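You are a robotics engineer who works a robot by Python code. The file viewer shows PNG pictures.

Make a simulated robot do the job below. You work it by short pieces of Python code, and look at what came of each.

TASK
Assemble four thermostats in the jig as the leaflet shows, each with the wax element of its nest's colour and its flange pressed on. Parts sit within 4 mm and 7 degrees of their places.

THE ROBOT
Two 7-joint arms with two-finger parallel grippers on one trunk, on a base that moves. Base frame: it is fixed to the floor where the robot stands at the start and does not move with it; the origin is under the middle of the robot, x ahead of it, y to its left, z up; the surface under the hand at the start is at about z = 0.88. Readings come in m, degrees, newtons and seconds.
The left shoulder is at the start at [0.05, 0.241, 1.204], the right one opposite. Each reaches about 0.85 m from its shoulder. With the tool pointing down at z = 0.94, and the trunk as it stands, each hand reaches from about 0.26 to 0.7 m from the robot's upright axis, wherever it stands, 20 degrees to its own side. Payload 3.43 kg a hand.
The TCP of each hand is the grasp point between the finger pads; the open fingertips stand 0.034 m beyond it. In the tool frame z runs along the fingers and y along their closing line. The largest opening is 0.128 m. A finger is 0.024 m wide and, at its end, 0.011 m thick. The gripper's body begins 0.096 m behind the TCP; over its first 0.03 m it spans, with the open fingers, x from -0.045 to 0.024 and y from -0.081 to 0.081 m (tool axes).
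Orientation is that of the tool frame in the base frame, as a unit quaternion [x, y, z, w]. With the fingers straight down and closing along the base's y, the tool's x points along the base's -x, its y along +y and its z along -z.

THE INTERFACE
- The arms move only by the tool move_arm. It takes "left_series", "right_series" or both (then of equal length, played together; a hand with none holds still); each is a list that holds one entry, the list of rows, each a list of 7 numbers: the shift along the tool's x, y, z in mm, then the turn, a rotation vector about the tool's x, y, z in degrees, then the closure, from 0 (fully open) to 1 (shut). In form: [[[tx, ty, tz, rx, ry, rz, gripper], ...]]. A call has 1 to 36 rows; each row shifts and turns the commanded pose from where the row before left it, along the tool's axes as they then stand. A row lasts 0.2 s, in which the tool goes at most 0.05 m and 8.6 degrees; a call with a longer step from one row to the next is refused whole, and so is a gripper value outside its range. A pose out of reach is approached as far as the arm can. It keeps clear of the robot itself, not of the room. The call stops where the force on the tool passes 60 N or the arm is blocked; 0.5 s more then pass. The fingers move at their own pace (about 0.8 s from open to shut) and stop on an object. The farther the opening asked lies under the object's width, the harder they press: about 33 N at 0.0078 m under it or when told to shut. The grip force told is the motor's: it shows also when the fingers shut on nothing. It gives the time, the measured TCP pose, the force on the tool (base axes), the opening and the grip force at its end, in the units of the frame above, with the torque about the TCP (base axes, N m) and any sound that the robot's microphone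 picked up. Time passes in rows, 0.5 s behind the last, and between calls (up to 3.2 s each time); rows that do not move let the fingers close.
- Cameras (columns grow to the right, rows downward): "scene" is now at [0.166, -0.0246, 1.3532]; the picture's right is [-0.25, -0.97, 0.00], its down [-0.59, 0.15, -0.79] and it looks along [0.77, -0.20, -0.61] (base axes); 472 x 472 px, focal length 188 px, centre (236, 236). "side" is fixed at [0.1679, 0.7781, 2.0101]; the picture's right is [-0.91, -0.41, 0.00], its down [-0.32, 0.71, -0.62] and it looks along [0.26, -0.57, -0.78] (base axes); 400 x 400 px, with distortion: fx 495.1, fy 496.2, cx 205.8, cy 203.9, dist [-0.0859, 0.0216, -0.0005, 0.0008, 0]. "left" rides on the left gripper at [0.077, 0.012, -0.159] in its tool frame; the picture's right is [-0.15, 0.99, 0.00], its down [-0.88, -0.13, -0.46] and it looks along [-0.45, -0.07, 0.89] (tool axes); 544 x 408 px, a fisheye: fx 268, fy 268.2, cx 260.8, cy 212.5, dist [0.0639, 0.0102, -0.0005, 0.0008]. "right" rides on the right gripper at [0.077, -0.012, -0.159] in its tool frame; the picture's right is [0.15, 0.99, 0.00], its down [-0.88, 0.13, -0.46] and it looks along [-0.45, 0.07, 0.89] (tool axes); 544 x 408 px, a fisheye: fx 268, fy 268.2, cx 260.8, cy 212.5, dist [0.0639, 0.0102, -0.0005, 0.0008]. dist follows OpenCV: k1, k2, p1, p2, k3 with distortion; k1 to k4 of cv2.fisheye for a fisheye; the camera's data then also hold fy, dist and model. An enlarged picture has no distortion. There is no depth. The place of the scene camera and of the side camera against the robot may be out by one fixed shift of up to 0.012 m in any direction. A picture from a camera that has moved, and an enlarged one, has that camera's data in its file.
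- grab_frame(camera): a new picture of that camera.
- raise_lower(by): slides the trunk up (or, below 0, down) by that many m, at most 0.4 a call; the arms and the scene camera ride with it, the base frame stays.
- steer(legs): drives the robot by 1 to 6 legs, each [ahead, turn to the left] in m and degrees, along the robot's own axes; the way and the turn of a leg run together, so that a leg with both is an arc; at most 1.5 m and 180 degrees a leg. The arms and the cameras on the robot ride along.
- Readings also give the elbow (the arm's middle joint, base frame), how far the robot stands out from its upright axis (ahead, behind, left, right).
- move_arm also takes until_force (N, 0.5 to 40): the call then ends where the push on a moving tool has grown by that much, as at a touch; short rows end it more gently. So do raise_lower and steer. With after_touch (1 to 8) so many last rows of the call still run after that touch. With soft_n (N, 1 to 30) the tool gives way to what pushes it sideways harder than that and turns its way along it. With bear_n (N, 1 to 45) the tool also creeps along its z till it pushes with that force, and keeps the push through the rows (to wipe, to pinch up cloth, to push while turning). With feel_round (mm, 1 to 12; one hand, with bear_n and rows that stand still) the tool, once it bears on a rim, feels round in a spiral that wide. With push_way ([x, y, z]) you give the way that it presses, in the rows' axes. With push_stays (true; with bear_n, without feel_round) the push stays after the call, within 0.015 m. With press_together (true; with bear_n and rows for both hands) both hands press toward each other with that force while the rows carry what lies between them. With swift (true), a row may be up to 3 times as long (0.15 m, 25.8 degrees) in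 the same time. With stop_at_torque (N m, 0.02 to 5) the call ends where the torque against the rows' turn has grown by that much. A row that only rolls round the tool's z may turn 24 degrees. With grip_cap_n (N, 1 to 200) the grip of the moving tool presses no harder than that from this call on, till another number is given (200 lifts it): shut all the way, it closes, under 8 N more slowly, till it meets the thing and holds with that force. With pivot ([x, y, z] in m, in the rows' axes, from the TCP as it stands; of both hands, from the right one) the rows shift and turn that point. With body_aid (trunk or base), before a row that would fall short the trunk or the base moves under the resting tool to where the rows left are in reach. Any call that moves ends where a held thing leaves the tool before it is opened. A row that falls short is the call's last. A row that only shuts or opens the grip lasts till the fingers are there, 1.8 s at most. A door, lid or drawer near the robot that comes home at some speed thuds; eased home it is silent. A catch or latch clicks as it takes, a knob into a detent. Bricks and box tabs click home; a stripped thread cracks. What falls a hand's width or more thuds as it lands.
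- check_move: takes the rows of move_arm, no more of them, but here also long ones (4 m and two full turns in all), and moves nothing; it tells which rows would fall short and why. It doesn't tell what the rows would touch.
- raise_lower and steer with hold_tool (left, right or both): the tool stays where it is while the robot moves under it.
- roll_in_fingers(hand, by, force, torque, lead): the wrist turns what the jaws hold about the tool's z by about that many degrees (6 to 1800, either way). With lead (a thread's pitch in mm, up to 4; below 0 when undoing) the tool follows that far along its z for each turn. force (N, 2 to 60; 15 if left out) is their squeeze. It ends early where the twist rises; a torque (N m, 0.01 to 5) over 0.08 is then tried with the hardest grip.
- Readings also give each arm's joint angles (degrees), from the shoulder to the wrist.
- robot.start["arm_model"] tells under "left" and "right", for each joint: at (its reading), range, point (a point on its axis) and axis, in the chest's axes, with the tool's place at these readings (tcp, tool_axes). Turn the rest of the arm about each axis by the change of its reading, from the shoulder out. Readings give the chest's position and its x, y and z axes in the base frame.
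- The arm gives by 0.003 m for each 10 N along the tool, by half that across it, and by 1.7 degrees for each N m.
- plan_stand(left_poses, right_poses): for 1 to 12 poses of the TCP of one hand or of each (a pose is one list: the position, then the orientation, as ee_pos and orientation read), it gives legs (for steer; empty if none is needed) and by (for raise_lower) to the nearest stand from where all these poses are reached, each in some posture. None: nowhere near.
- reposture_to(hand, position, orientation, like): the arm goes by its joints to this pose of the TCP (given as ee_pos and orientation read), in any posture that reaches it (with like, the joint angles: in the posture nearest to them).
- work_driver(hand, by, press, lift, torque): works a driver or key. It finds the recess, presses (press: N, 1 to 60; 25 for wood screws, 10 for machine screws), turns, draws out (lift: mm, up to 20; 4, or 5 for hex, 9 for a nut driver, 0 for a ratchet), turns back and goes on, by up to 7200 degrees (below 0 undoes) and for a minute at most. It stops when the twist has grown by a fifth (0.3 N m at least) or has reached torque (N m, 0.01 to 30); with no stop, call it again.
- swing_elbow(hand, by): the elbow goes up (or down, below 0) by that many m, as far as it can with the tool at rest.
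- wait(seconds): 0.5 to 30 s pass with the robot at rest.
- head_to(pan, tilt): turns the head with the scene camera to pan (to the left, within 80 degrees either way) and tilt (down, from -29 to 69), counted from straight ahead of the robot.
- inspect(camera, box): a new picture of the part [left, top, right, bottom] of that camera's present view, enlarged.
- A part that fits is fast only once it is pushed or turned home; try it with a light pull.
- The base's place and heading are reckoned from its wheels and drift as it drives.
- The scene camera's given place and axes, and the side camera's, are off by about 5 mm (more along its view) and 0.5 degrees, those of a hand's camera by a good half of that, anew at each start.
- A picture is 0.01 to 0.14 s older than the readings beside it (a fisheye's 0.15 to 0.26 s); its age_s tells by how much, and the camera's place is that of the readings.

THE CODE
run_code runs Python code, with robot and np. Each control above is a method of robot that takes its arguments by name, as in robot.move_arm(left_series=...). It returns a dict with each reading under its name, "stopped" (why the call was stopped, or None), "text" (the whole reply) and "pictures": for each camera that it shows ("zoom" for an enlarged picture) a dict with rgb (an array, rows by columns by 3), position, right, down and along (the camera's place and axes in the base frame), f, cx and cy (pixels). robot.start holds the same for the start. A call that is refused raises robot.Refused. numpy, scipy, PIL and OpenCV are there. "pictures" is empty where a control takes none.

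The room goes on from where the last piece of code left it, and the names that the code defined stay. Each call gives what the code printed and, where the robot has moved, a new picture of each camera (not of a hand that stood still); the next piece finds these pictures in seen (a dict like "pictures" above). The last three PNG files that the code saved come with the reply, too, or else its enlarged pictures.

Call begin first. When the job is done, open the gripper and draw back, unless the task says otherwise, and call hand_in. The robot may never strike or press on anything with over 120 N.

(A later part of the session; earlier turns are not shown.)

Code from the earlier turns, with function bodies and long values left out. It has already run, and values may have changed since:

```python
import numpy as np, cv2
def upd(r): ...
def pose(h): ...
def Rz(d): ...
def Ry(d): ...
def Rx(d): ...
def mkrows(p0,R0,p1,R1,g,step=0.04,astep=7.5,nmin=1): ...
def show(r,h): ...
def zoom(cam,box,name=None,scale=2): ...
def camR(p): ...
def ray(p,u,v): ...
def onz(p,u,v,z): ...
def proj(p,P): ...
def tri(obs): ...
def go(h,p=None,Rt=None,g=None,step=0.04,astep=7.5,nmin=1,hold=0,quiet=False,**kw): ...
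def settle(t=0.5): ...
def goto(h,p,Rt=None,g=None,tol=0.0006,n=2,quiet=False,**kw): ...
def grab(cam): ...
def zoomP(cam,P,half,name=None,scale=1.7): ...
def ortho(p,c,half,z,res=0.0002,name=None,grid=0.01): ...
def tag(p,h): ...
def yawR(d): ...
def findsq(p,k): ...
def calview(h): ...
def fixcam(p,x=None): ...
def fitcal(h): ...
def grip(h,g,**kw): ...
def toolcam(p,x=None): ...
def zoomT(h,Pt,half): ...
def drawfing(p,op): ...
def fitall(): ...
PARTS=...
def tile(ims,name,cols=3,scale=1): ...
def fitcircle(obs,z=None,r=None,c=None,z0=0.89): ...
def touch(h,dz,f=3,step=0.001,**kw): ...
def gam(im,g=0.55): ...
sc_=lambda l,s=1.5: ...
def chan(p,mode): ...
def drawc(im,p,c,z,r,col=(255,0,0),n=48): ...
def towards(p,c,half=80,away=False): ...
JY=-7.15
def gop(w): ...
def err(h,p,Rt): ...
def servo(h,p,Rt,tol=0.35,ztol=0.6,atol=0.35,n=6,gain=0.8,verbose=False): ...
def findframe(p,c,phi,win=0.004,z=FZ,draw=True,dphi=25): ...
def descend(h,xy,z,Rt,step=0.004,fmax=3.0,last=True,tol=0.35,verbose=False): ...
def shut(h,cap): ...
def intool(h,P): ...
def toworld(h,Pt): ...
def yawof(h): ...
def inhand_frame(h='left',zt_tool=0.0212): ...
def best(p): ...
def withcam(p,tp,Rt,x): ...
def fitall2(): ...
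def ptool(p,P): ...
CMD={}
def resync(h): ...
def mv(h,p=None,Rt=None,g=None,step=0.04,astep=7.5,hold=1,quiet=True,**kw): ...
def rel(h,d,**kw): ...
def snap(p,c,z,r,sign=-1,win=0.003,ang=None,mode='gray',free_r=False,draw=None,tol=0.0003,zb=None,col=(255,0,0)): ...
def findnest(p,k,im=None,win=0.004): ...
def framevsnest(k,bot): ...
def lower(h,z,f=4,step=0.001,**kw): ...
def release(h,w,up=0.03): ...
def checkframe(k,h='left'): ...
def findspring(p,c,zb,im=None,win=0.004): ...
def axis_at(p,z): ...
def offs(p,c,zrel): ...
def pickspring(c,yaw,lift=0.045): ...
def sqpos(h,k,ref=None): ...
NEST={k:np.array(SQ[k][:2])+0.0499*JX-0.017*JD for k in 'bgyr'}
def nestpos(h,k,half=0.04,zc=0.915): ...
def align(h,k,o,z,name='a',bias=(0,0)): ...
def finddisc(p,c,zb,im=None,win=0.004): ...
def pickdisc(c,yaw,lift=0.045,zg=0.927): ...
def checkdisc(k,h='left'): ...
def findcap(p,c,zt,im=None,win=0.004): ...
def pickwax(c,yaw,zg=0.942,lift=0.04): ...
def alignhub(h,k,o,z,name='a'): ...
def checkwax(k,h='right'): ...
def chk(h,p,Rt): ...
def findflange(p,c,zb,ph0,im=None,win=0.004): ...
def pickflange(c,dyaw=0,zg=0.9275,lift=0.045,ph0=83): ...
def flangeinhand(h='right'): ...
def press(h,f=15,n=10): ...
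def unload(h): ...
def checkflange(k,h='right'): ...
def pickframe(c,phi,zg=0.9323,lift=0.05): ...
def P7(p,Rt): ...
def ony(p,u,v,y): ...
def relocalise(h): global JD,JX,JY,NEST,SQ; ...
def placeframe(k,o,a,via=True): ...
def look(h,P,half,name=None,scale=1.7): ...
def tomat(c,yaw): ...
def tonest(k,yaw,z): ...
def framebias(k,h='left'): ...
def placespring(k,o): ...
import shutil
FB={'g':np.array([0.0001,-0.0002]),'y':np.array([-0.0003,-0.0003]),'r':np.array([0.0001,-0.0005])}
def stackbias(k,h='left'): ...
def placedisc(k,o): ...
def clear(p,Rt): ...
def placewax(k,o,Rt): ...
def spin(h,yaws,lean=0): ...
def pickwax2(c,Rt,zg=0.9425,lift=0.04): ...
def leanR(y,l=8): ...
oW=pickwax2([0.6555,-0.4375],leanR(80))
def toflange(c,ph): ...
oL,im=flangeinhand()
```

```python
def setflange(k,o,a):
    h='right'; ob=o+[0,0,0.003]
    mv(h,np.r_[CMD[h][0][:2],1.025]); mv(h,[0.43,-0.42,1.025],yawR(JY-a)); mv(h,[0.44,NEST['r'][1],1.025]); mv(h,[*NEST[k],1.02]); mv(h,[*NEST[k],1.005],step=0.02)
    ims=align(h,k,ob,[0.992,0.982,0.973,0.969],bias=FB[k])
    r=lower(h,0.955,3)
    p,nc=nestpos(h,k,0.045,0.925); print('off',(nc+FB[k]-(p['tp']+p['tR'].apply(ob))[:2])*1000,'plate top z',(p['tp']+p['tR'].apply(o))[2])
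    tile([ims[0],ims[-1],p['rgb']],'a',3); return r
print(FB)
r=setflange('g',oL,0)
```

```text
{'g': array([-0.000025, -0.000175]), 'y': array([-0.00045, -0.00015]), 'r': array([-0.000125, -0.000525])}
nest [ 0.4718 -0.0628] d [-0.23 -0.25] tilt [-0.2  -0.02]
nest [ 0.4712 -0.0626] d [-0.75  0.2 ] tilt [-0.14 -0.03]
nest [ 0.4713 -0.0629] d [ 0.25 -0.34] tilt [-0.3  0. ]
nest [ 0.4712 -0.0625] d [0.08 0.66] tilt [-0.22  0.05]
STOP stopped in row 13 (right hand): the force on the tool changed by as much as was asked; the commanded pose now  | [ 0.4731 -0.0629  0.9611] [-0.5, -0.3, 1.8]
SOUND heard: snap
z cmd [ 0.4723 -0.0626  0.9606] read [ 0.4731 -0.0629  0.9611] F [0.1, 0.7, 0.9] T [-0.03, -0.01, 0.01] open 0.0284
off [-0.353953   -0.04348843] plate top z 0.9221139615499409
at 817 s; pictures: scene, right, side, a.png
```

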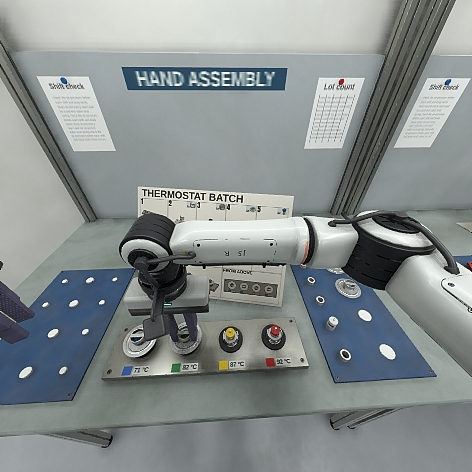

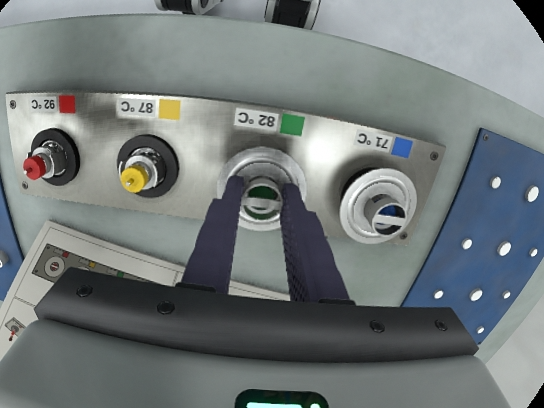

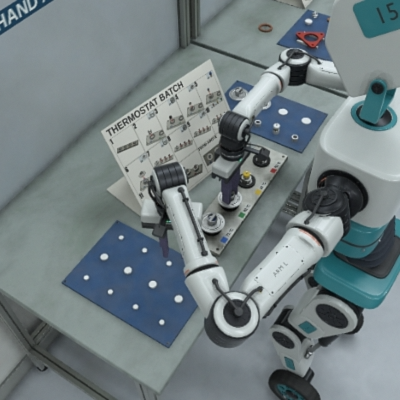

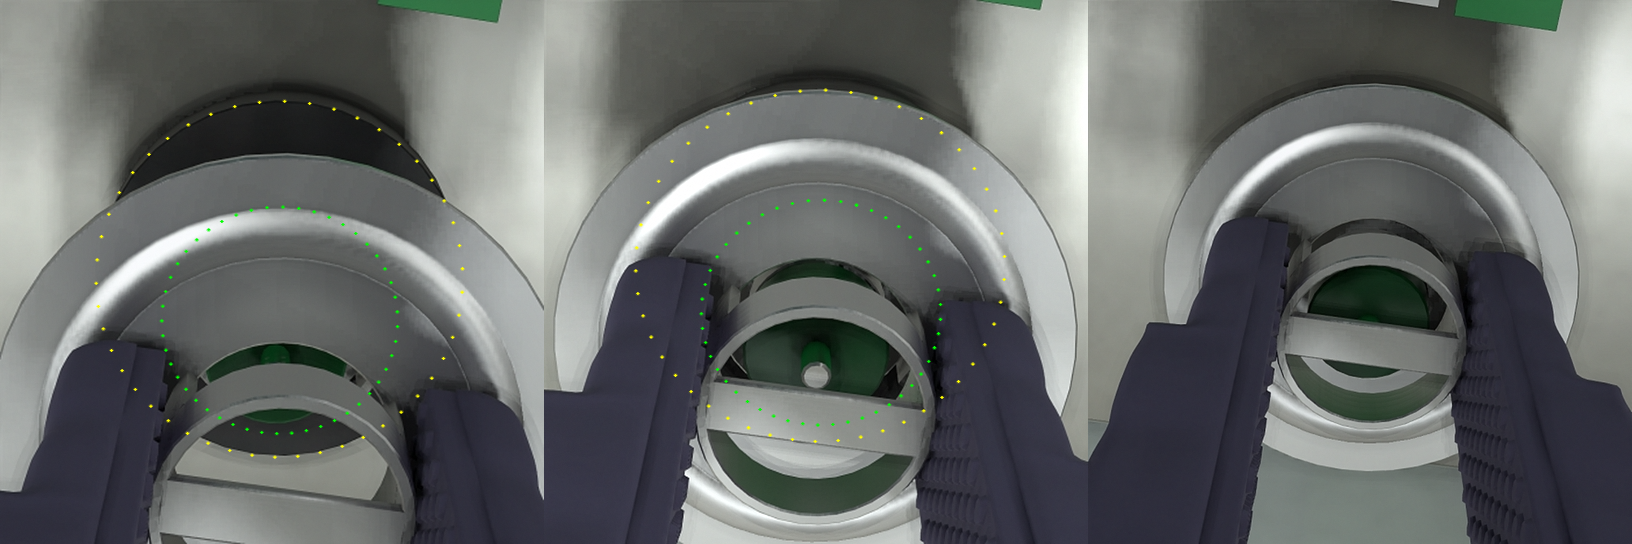

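```python
def finishflange(k):
    h='right'; z0=pose(h)[0][2]
    press(h,15); print('sank mm',(z0-pose(h)[0][2])*1000)
    def pic():
        r=robot.inspect(camera=h,box=[227,155,297,225]); return gam(r['pictures']['zoom']['rgb'],0.7)
    a=pic()
    for i in range(8):
        f=settle()[h+'_force'][2]
        if f<1.5: break
        d=pose(h)[1].inv().apply([0,0,max(1.2,f*0.4)]); upd(robot.move_arm(right_series=[[[*d,0,0,0,1.0],[0,0,0,0,0,0,1.0]]]))
    resync(h)
    r=mv(h,np.r_[CMD[h][0][:2],z0+0.005],step=0.001,until_force=5); r=settle(2); print('lifted',(pose(h)[0][2]-z0)*1000,r.get('right_mean force'),r['right_force'])
    b=pic()
    r=lower(h,z0-0.004,3); assert r['stopped'] and abs(CMD[h][0][2]-z0)<0.002
    release(h,0.044,0.045); im=checkflange(k); tile([a,b,im],'a',3)
finishflange('g')
```

```text
right t 818.7 pos [0.4728, -0.0629, 0.961] q [0.062, 0.998, 0.0, 0.001] F [-1.2, -1.6, 14.0] T [-0.06, -0.07, 0.02] open 0.0284 gf 23.6 stop None
[]
sank mm 0.09999999999998899
lifted 5.900000000000016 [-0.2, 0.12, -0.78] [0.4, 0.3, 0.2]
STOP stopped in row 9 (right hand): the force on the tool changed by as much as was asked; the commanded pose now l | [ 0.4728 -0.0613  0.9606] [0.0, -0.1, 0.6]
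z cmd [ 0.4727 -0.0613  0.9605] read [ 0.4728 -0.0613  0.9606] F [-0.3, 0.1, 0.4] T [0.01, -0.01, -0.01] open 0.0284
g plate [-0.04 -0.19] 34.63 0.78 ring [ 0.04 -0.08] 0.93 bar err 0.25 1.93
at 832 s; pictures: scene, right, side, a.png
```

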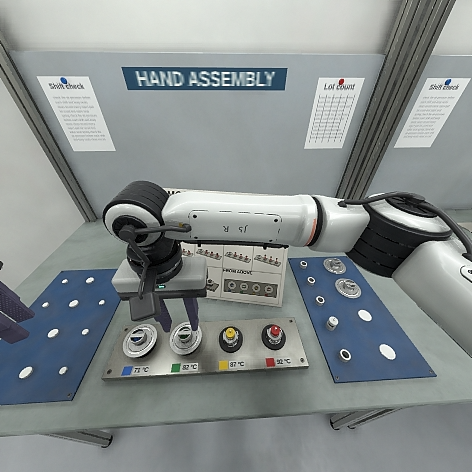

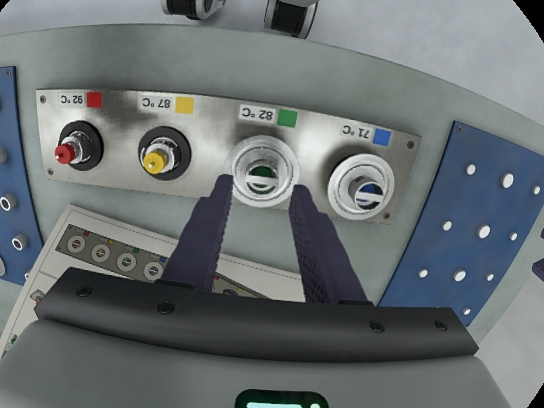

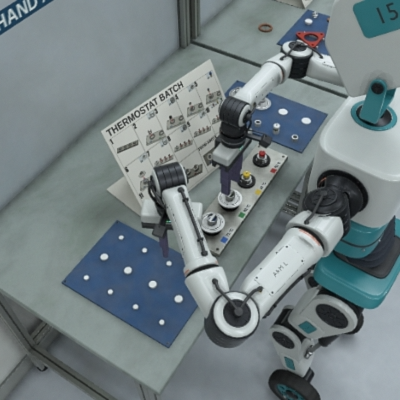

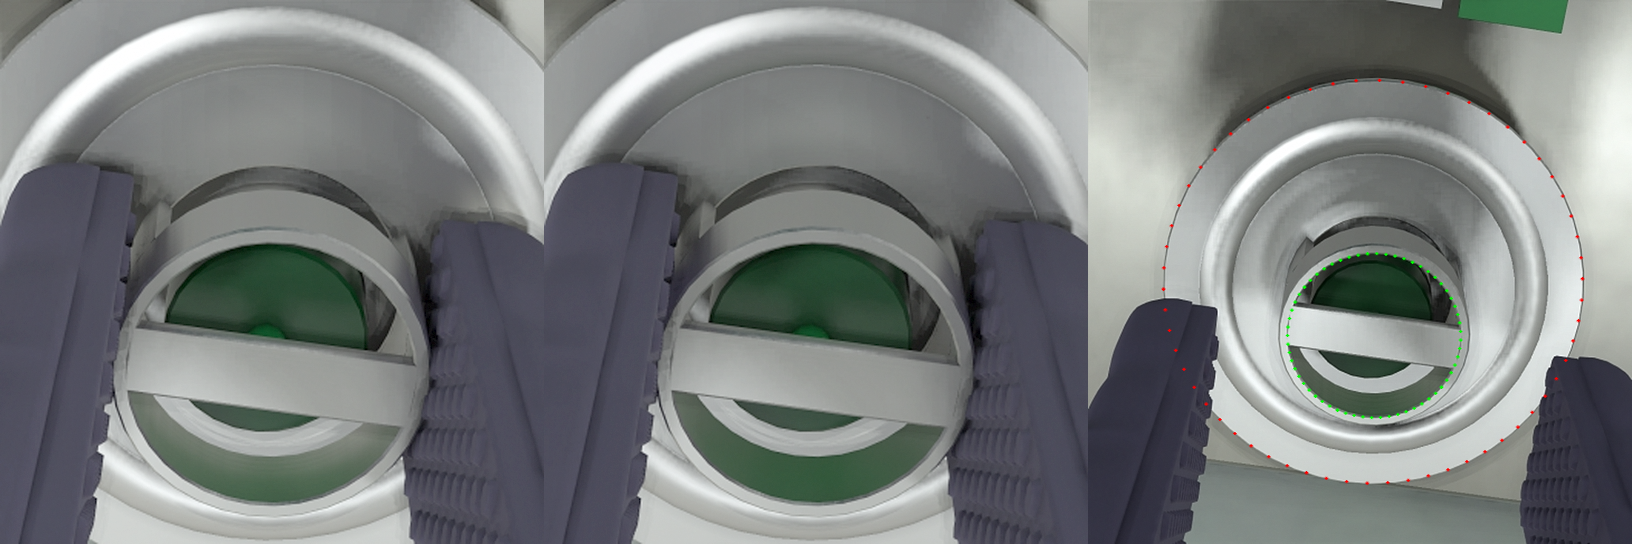

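```python
toflange(PARTS['L3'],68)
oL,aL=pickflange(np.array(PARTS['L3'])+[0.001,0.0],zg=0.9285,ph0=68); shutil.copy('a.png','b.png')
oL,im=flangeinhand(); tile([im],'a',1)
```

```text
flange [ 0.54921643 -0.52840641] 0.79 0.83 69.75 1.34 [81.8, 52.4, -79.9, 86.0, -95.3, 92.8, -135.2]
z cmd [ 0.549  -0.5284  0.9315] read [ 0.5471 -0.5298  0.9304] F [0.1, 0.4, -0.1] T [-0.03, -0.01, 0.02] open 0.0418
off [1.26396614 0.0610088 ] 0.71 0.78 68.5 1.4
right t 844.2 pos [0.5482, -0.529, 0.9294] q [0.177, 0.984, 0.002, 0.002] F [0.5, -0.4, 0.0] T [-0.01, 0.05, -0.01] open 0.029 gf 22.3 stop None
inhand [ 0.17778404 -0.15590908 38.6994226 ] [-0.1480906  -0.12966246 18.10001459] 0.71 0.88 bar vs y -0.6106546177530419 1.1 0.029
plate [ 0.3  -0.15 38.17] 0.97 ring [ 0.07 -0.17 17.57] 0.82
at 847 s; pictures: scene, right, side, b.png, a.png
```

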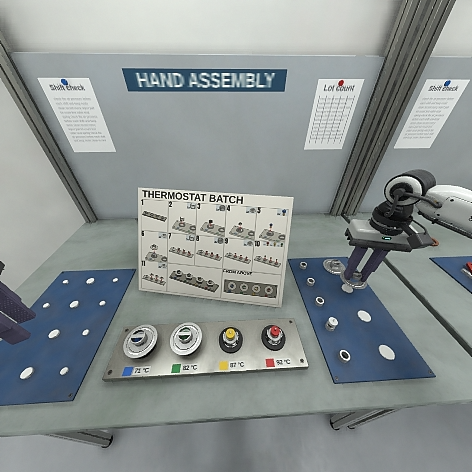

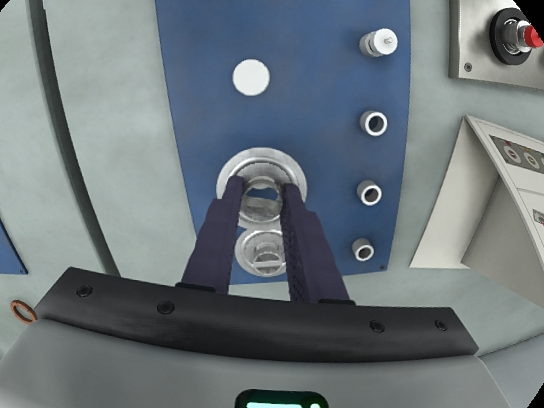

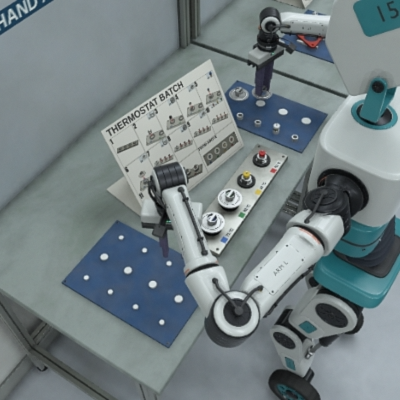

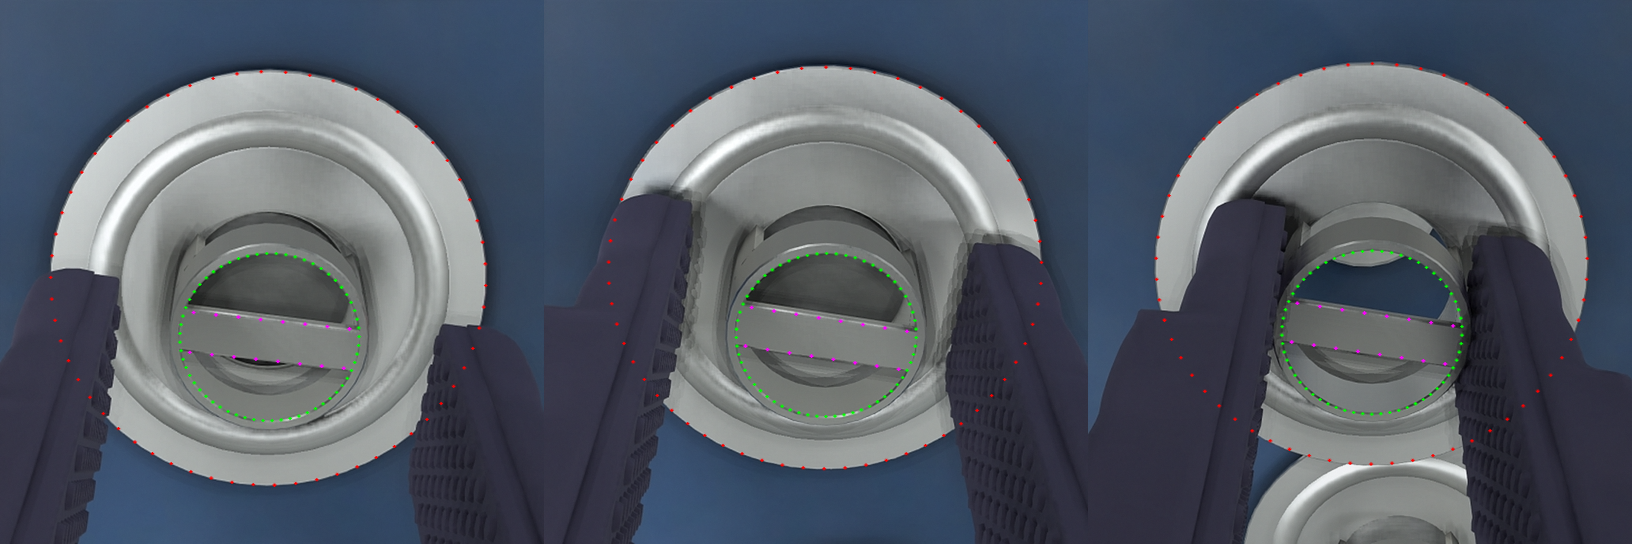

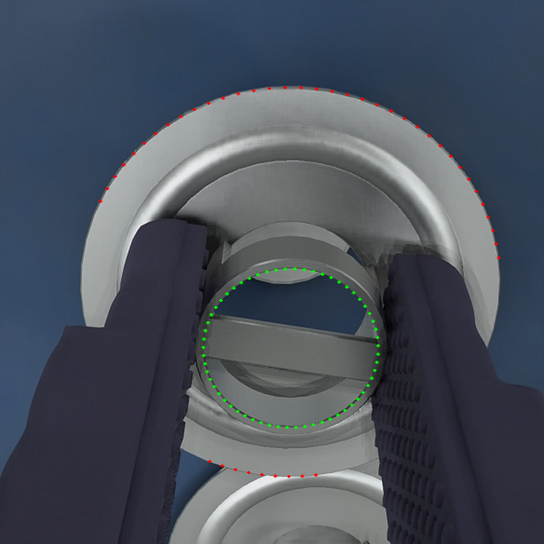

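```python
r=setflange('y',oL,-0.5); shutil.copy('a.png','b.png')
assert r['stopped'] and CMD['right'][0][2]-oL[2]<0.9237
finishflange('y')
```

```text
nest [ 0.4603 -0.1613] d [-0.11  0.45] tilt [0.08 0.03]
nest [ 0.4606 -0.1615] d [0.78 0.06] tilt [ 0.08 -0.14]
nest [ 0.4601 -0.1617] d [-0.34 -0.41] tilt [0.08 0.04]
nest [ 0.4601 -0.1619] d [-0.08 -0.41] tilt [0.06 0.08]
STOP stopped in row 12 (right hand): the force on the tool changed by as much as was asked; the commanded pose now  | [ 0.4596 -0.1621  0.9609] [-1.0, 0.1, 0.5]
SOUND heard: snap
z cmd [ 0.4591 -0.1624  0.9605] read [ 0.4596 -0.1621  0.9609] F [-0.5, 0.2, 0.4] T [0.02, 0.02, 0.03] open 0.029
off [ 0.12030027 -0.08916192] plate top z 0.9223614839490645
right t 863.5 pos [0.4595, -0.1621, 0.9609] q [0.06, 0.998, 0.0, 0.002] F [-1.5, -1.3, 12.9] T [-0.03, 0.03, 0.01] open 0.029 gf 21.7 stop None
[]
sank mm 0.0
lifted 6.500000000000061 [0.18, -0.01, -1.05] [-1.2, -0.1, -1.4]
STOP stopped in row 9 (right hand): the force on the tool changed by as much as was asked; the commanded pose now l | [ 0.4584 -0.1623  0.9608] [-0.3, 0.1, 0.9]
z cmd [ 0.4586 -0.1622  0.9602] read [ 0.4584 -0.1623  0.9608] F [0.0, -0.3, 0.5] T [0.03, -0.05, -0.01] open 0.029
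y plate [-0.46 -0.06] 34.45 0.86 ring [-0.46 -0.06] 0.96 bar err -0.75 1.92
at 877 s; pictures: scene, right, side, b.png, a.png
```

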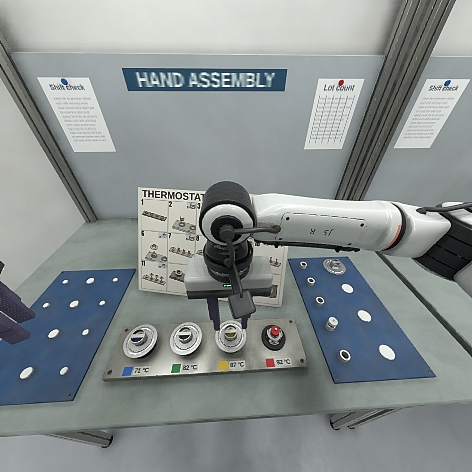

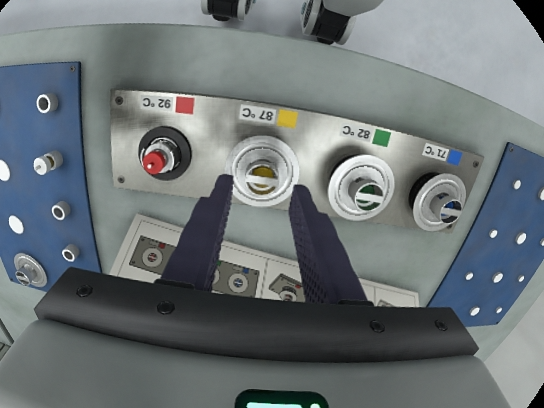

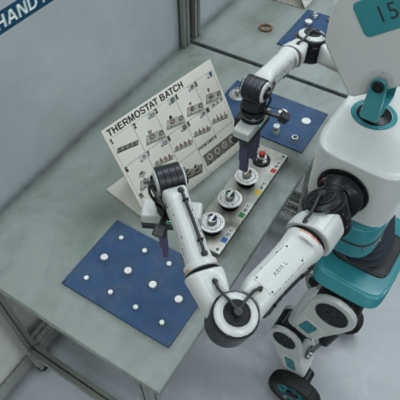

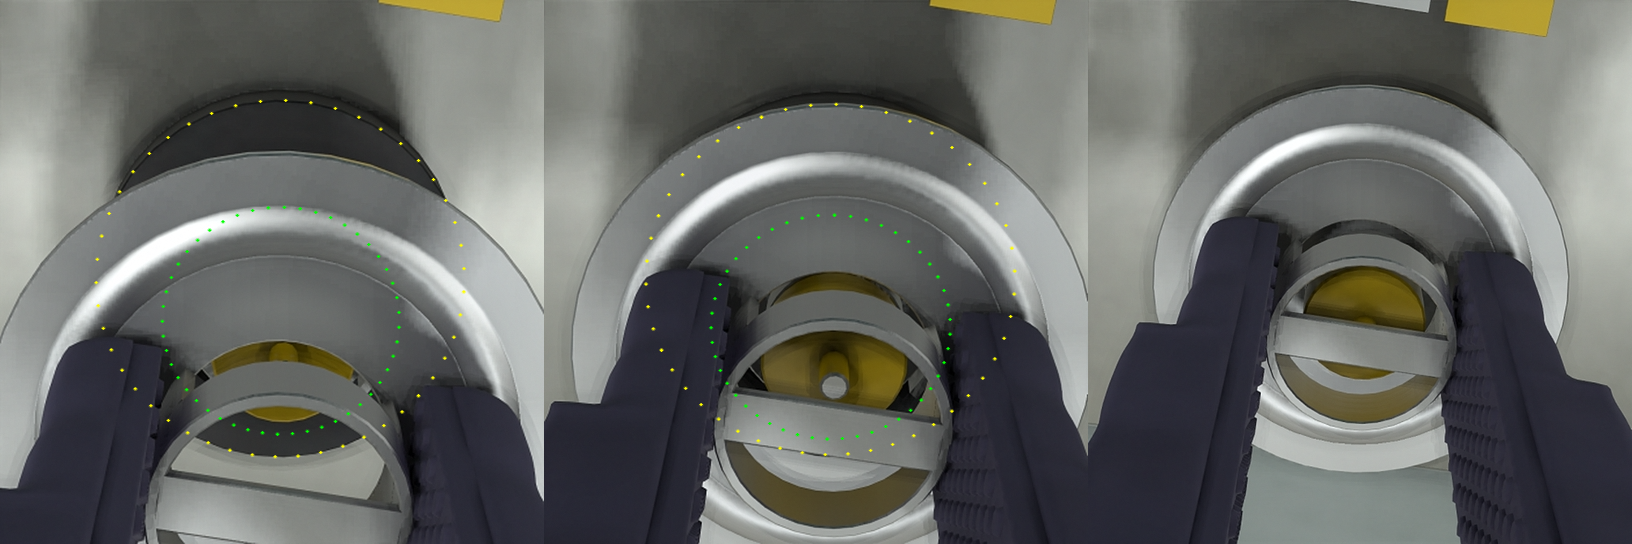

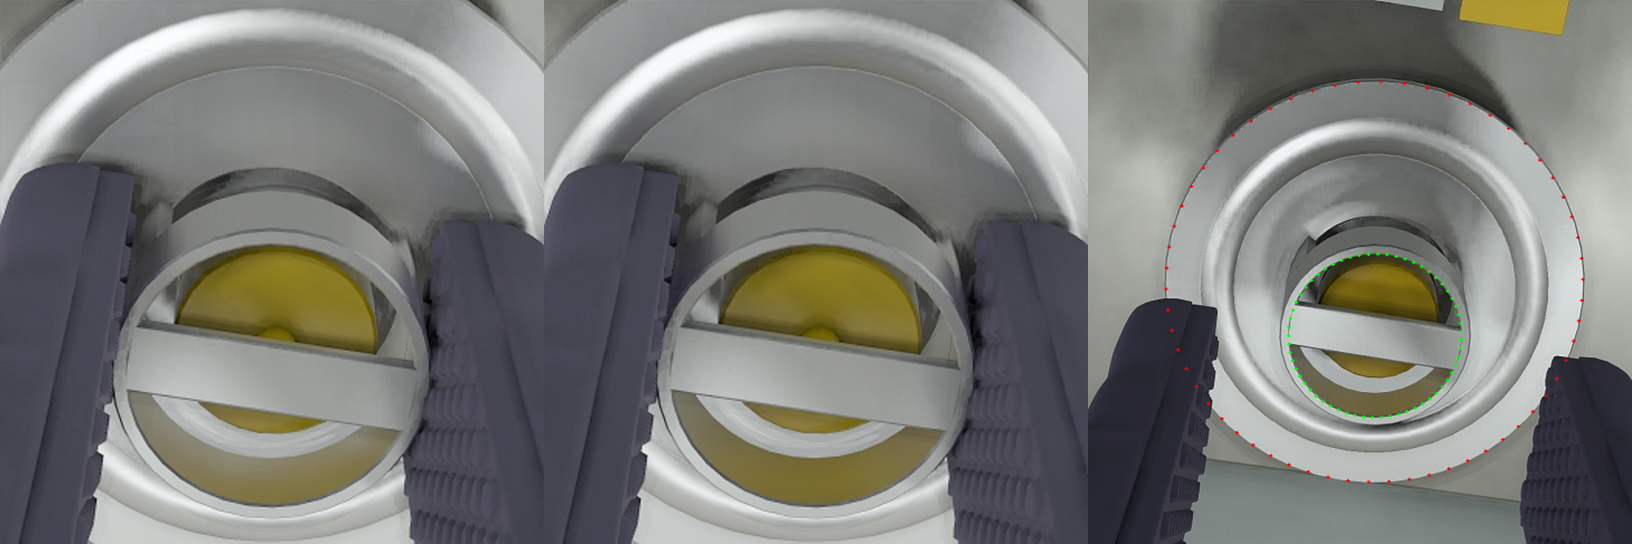

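```python
toflange(PARTS['L4'],80)
oL,aL=pickflange(np.array(PARTS['L4'])+[0.003,0.0],zg=0.9285,ph0=80); shutil.copy('a.png','b.png')
oL,im=flangeinhand(); tile([im],'a',1)
```

```text
flange [ 0.63470634 -0.54093019] 0.83 0.83 83.0 1.58 [84.7, 34.0, -80.3, 53.4, -97.4, 93.0, -161.9]
z cmd [ 0.6349 -0.541   0.9315] read [ 0.6362 -0.5403  0.9319] F [-0.5, -0.4, 0.8] T [-0.02, -0.01, -0.01] open 0.0416
off [ 0.10881707 -0.22874973] 0.72 0.92 83.5 1.46
right t 889.0 pos [0.6371, -0.5424, 0.9286] q [0.06, 0.998, 0.0, -0.002] F [0.6, 0.3, 2.6] T [0.02, -0.02, 0.01] open 0.0285 gf 24.0 stop None
inhand [ 0.05083464 -0.26173708 38.70084812] [ 0.01669102 -0.11340786 18.10036154] 0.73 0.85 bar vs y -0.04782991536416148 1.44 0.0285
plate [ 0.18 -0.25 38.15] 1.0 ring [ 0.24 -0.13 17.55] 0.82
at 892 s; pictures: scene, right, side, b.png, a.png
```

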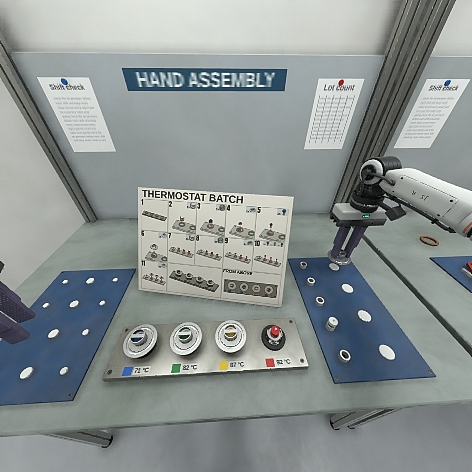

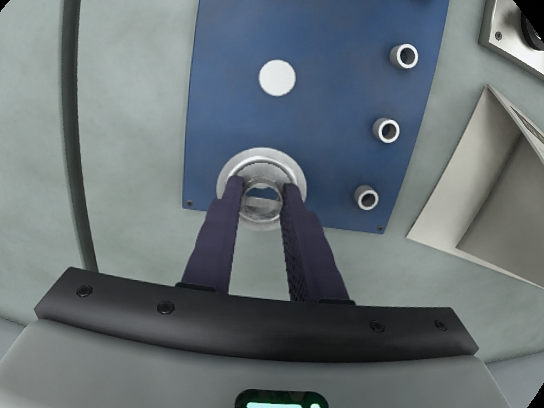

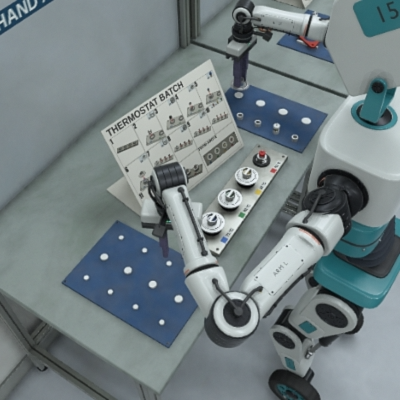

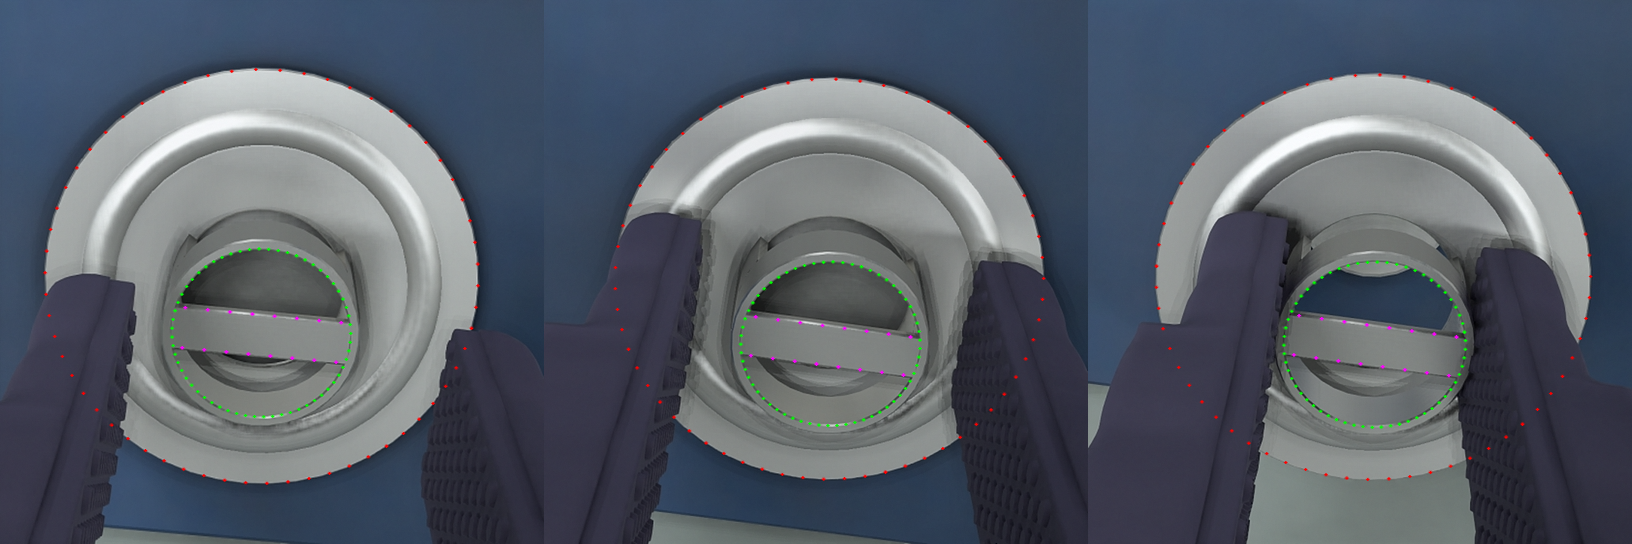

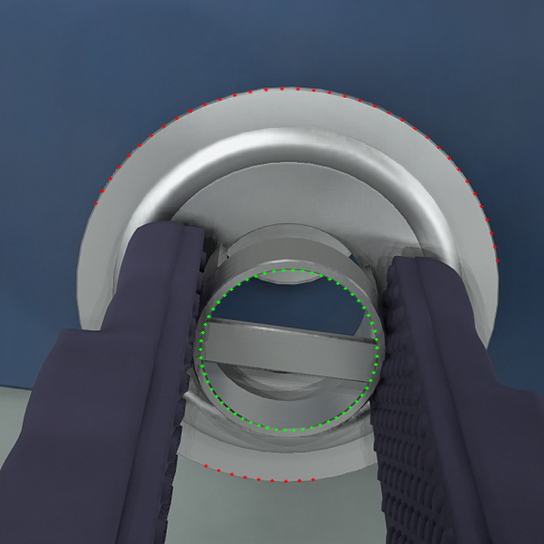

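```python
r=setflange('r',oL,0); shutil.copy('a.png','b.png')
assert r['stopped'] and CMD['right'][0][2]-oL[2]<0.9237
finishflange('r')
```

```text
nest [ 0.4474 -0.2606] d [-1.    0.22] tilt [-0.07 -0.19]
nest [ 0.4473 -0.2612] d [-0.   -0.44] tilt [-0.06 -0.25]
nest [ 0.4483 -0.2613] d [0.76 0.1 ] tilt [-0.13 -0.18]
nest [ 0.4483 -0.2612] d [-0.15  0.11] tilt [ 0.05 -0.19]
STOP stopped in row 11 (right hand): the force on the tool changed by as much as was asked; the commanded pose now  | [ 0.4469 -0.2609  0.9609] [0.1, -0.2, 2.1]
SOUND heard: snap
z cmd [ 0.447  -0.2604  0.9606] read [ 0.447  -0.2608  0.9609] F [0.2, -1.1, 0.8] T [0.0, 0.05, 0.01] open 0.0285
off [ 0.00253985 -0.56137261] plate top z 0.9224205448047601
right t 907.8 pos [0.4471, -0.261, 0.9606] q [0.06, 0.998, -0.001, 0.0] F [-2.1, -2.4, 13.2] T [-0.01, 0.09, -0.04] open 0.0285 gf 23.8 stop None
[]
sank mm 0.29999999999996696
lifted 5.600000000000049 [0.13, 0.2, -0.98] [0.9, 0.4, -1.2]
STOP stopped in row 8 (right hand): the force on the tool changed by as much as was asked; the commanded pose now l | [ 0.4475 -0.2609  0.9608] [-0.3, 0.1, 0.0]
z cmd [ 0.4475 -0.2608  0.9608] read [ 0.4475 -0.2609  0.9608] F [-0.2, 0.4, 0.2] T [-0.02, 0.0, -0.01] open 0.0285
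r plate [ 0.1  -0.19] 34.53 0.75 ring [ 0.09 -0.16] 0.97 bar err 0.25 1.95
at 921 s; pictures: scene, right, side, b.png, a.png
```

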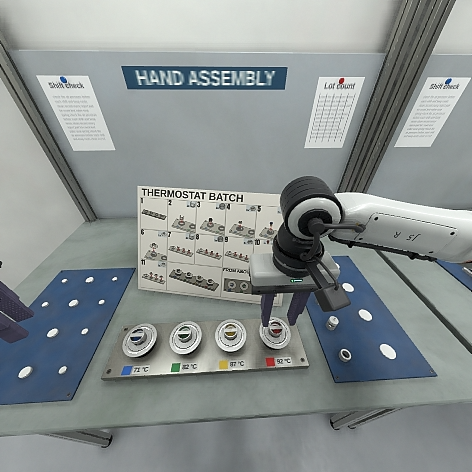

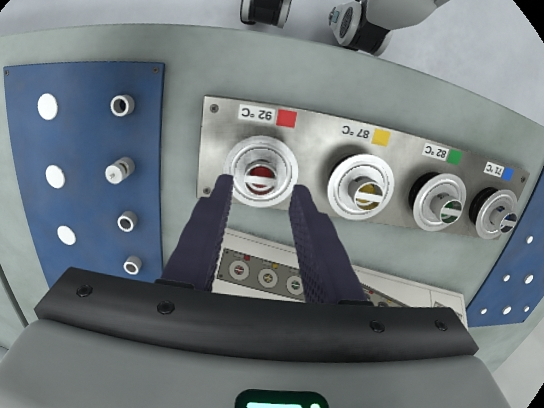

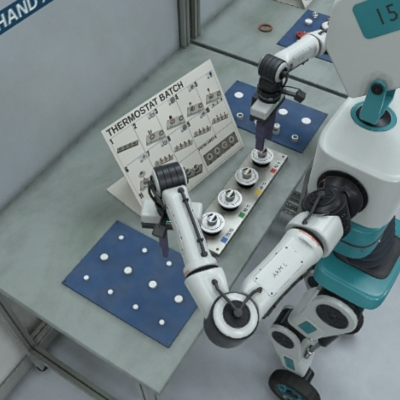

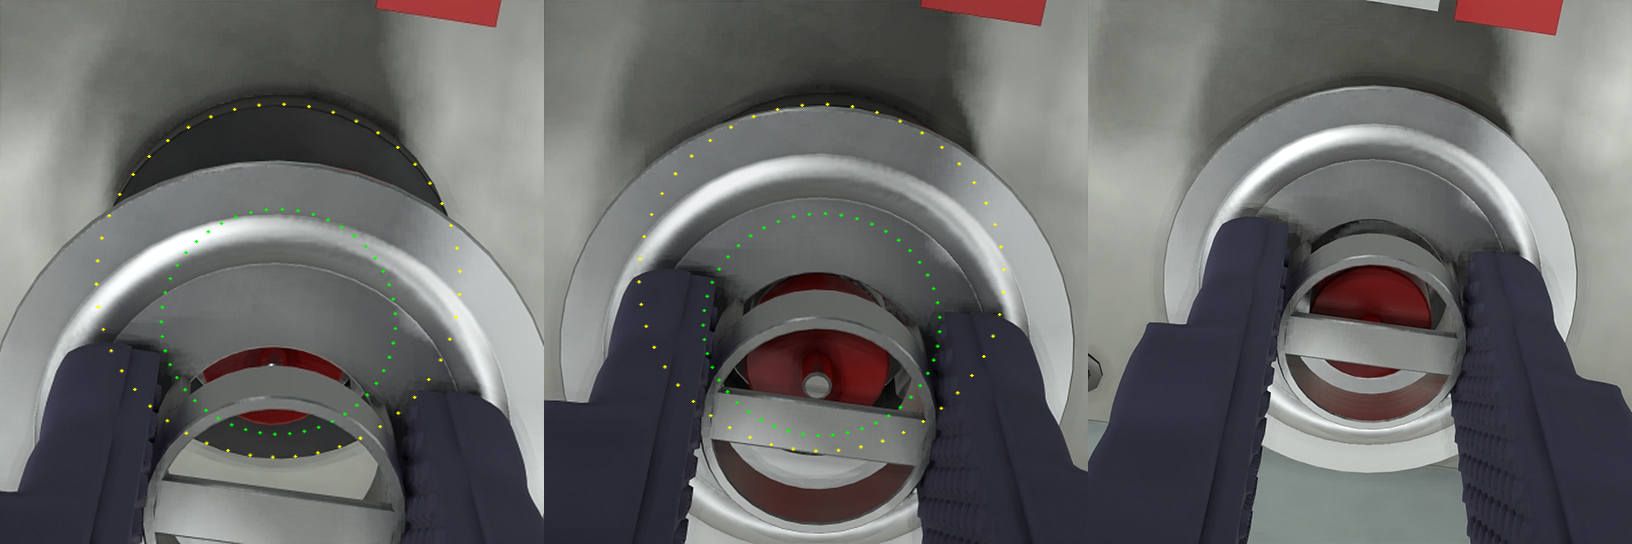

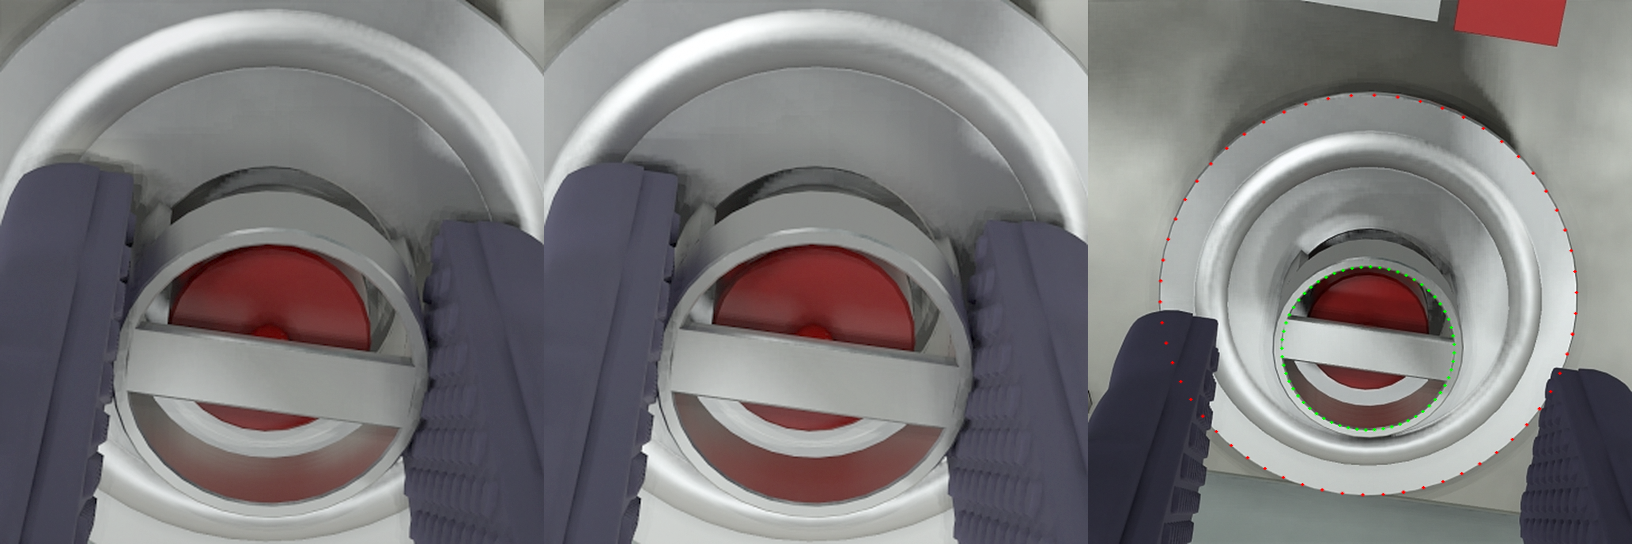

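```python
mv('right',np.r_[CMD['right'][0][:2],1.05],g=0); mv('right',[0.50,-0.125,1.06],yawR(JY)); settle()
ims=[checkflange(k) for k in 'bgyr']; tile(ims,'b',4,0.75)
mv('right',[0.43,-0.35,1.10]); mv('right',[0.38,-0.46,1.13],yawR(-15))
mv('left',[0.46,0.20,1.13],yawR(-30),g=0); settle(2)
show({},'left'); show({},'right')
z=zoom('scene',[95,185,385,395],'a',2)
```

```text
b plate [-0.16 -0.7 ] 34.65 0.99 ring [-0.21 -0.92] 0.88 bar err 0.0 1.98
g plate [ 0.   -0.27] 34.56 0.98 ring [ 0.01 -0.22] 0.95 bar err 0.0 2.0
y plate [-0.44 -0.07] 34.51 0.91 ring [-0.37 -0.05] 0.97 bar err -0.75 1.96
r plate [-0.01 -0.19] 34.65 0.96 ring [ 0.17 -0.01] 0.88 bar err 0.25 1.97
left t 930.7 pos [0.4601, 0.1984, 1.1314] q [0.26, 0.965, 0.004, 0.002] F [-0.4, -0.3, 0.4] T [0.01, 0.03, -0.02] open 0.1277 gf 0.1 stop None
right t 930.7 pos [0.3802, -0.459, 1.1298] q [0.131, 0.991, 0.001, 0.002] F [0.1, -0.7, 0.3] T [0.01, -0.02, -0.01] open 0.1279 gf 0.0 stop None
at 931 s; pictures: scene, right, left, side, b.png, a.png
```

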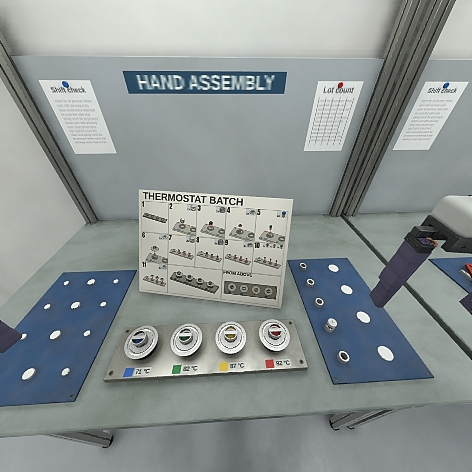

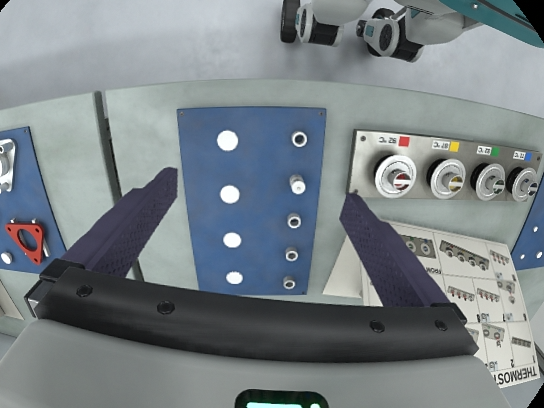

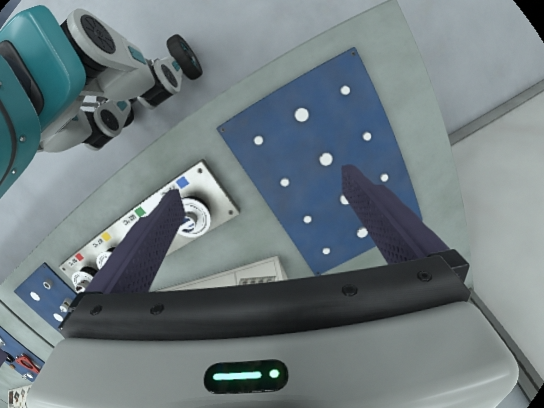

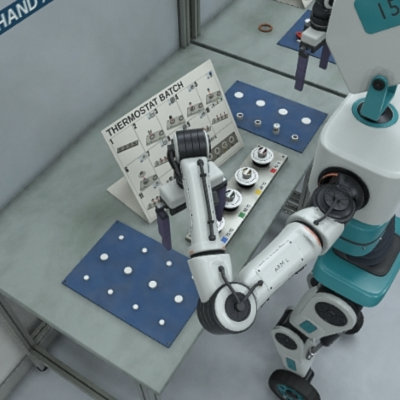

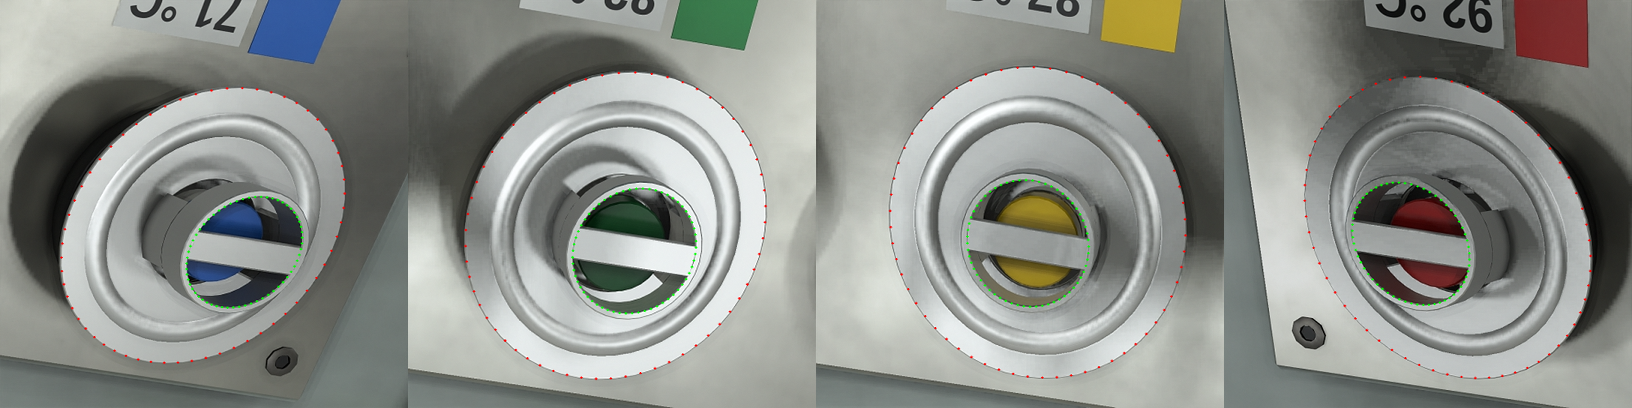

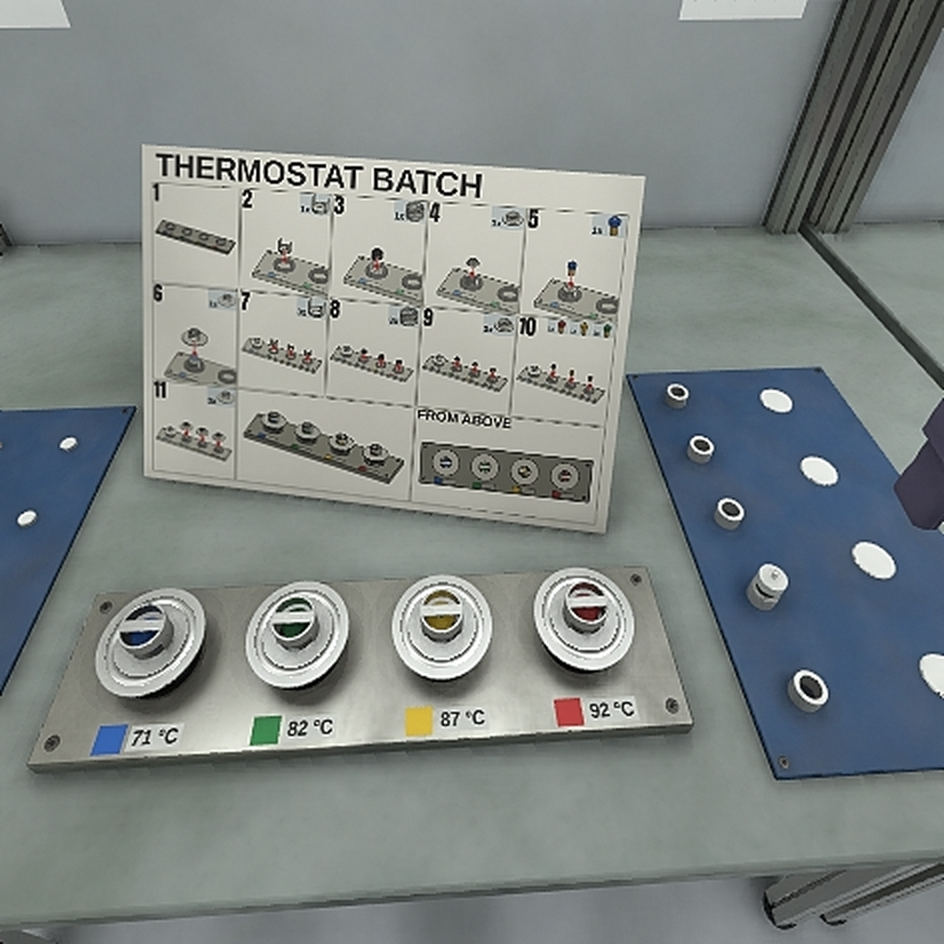

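Request:
hand_in()

```text
Handed in.
```

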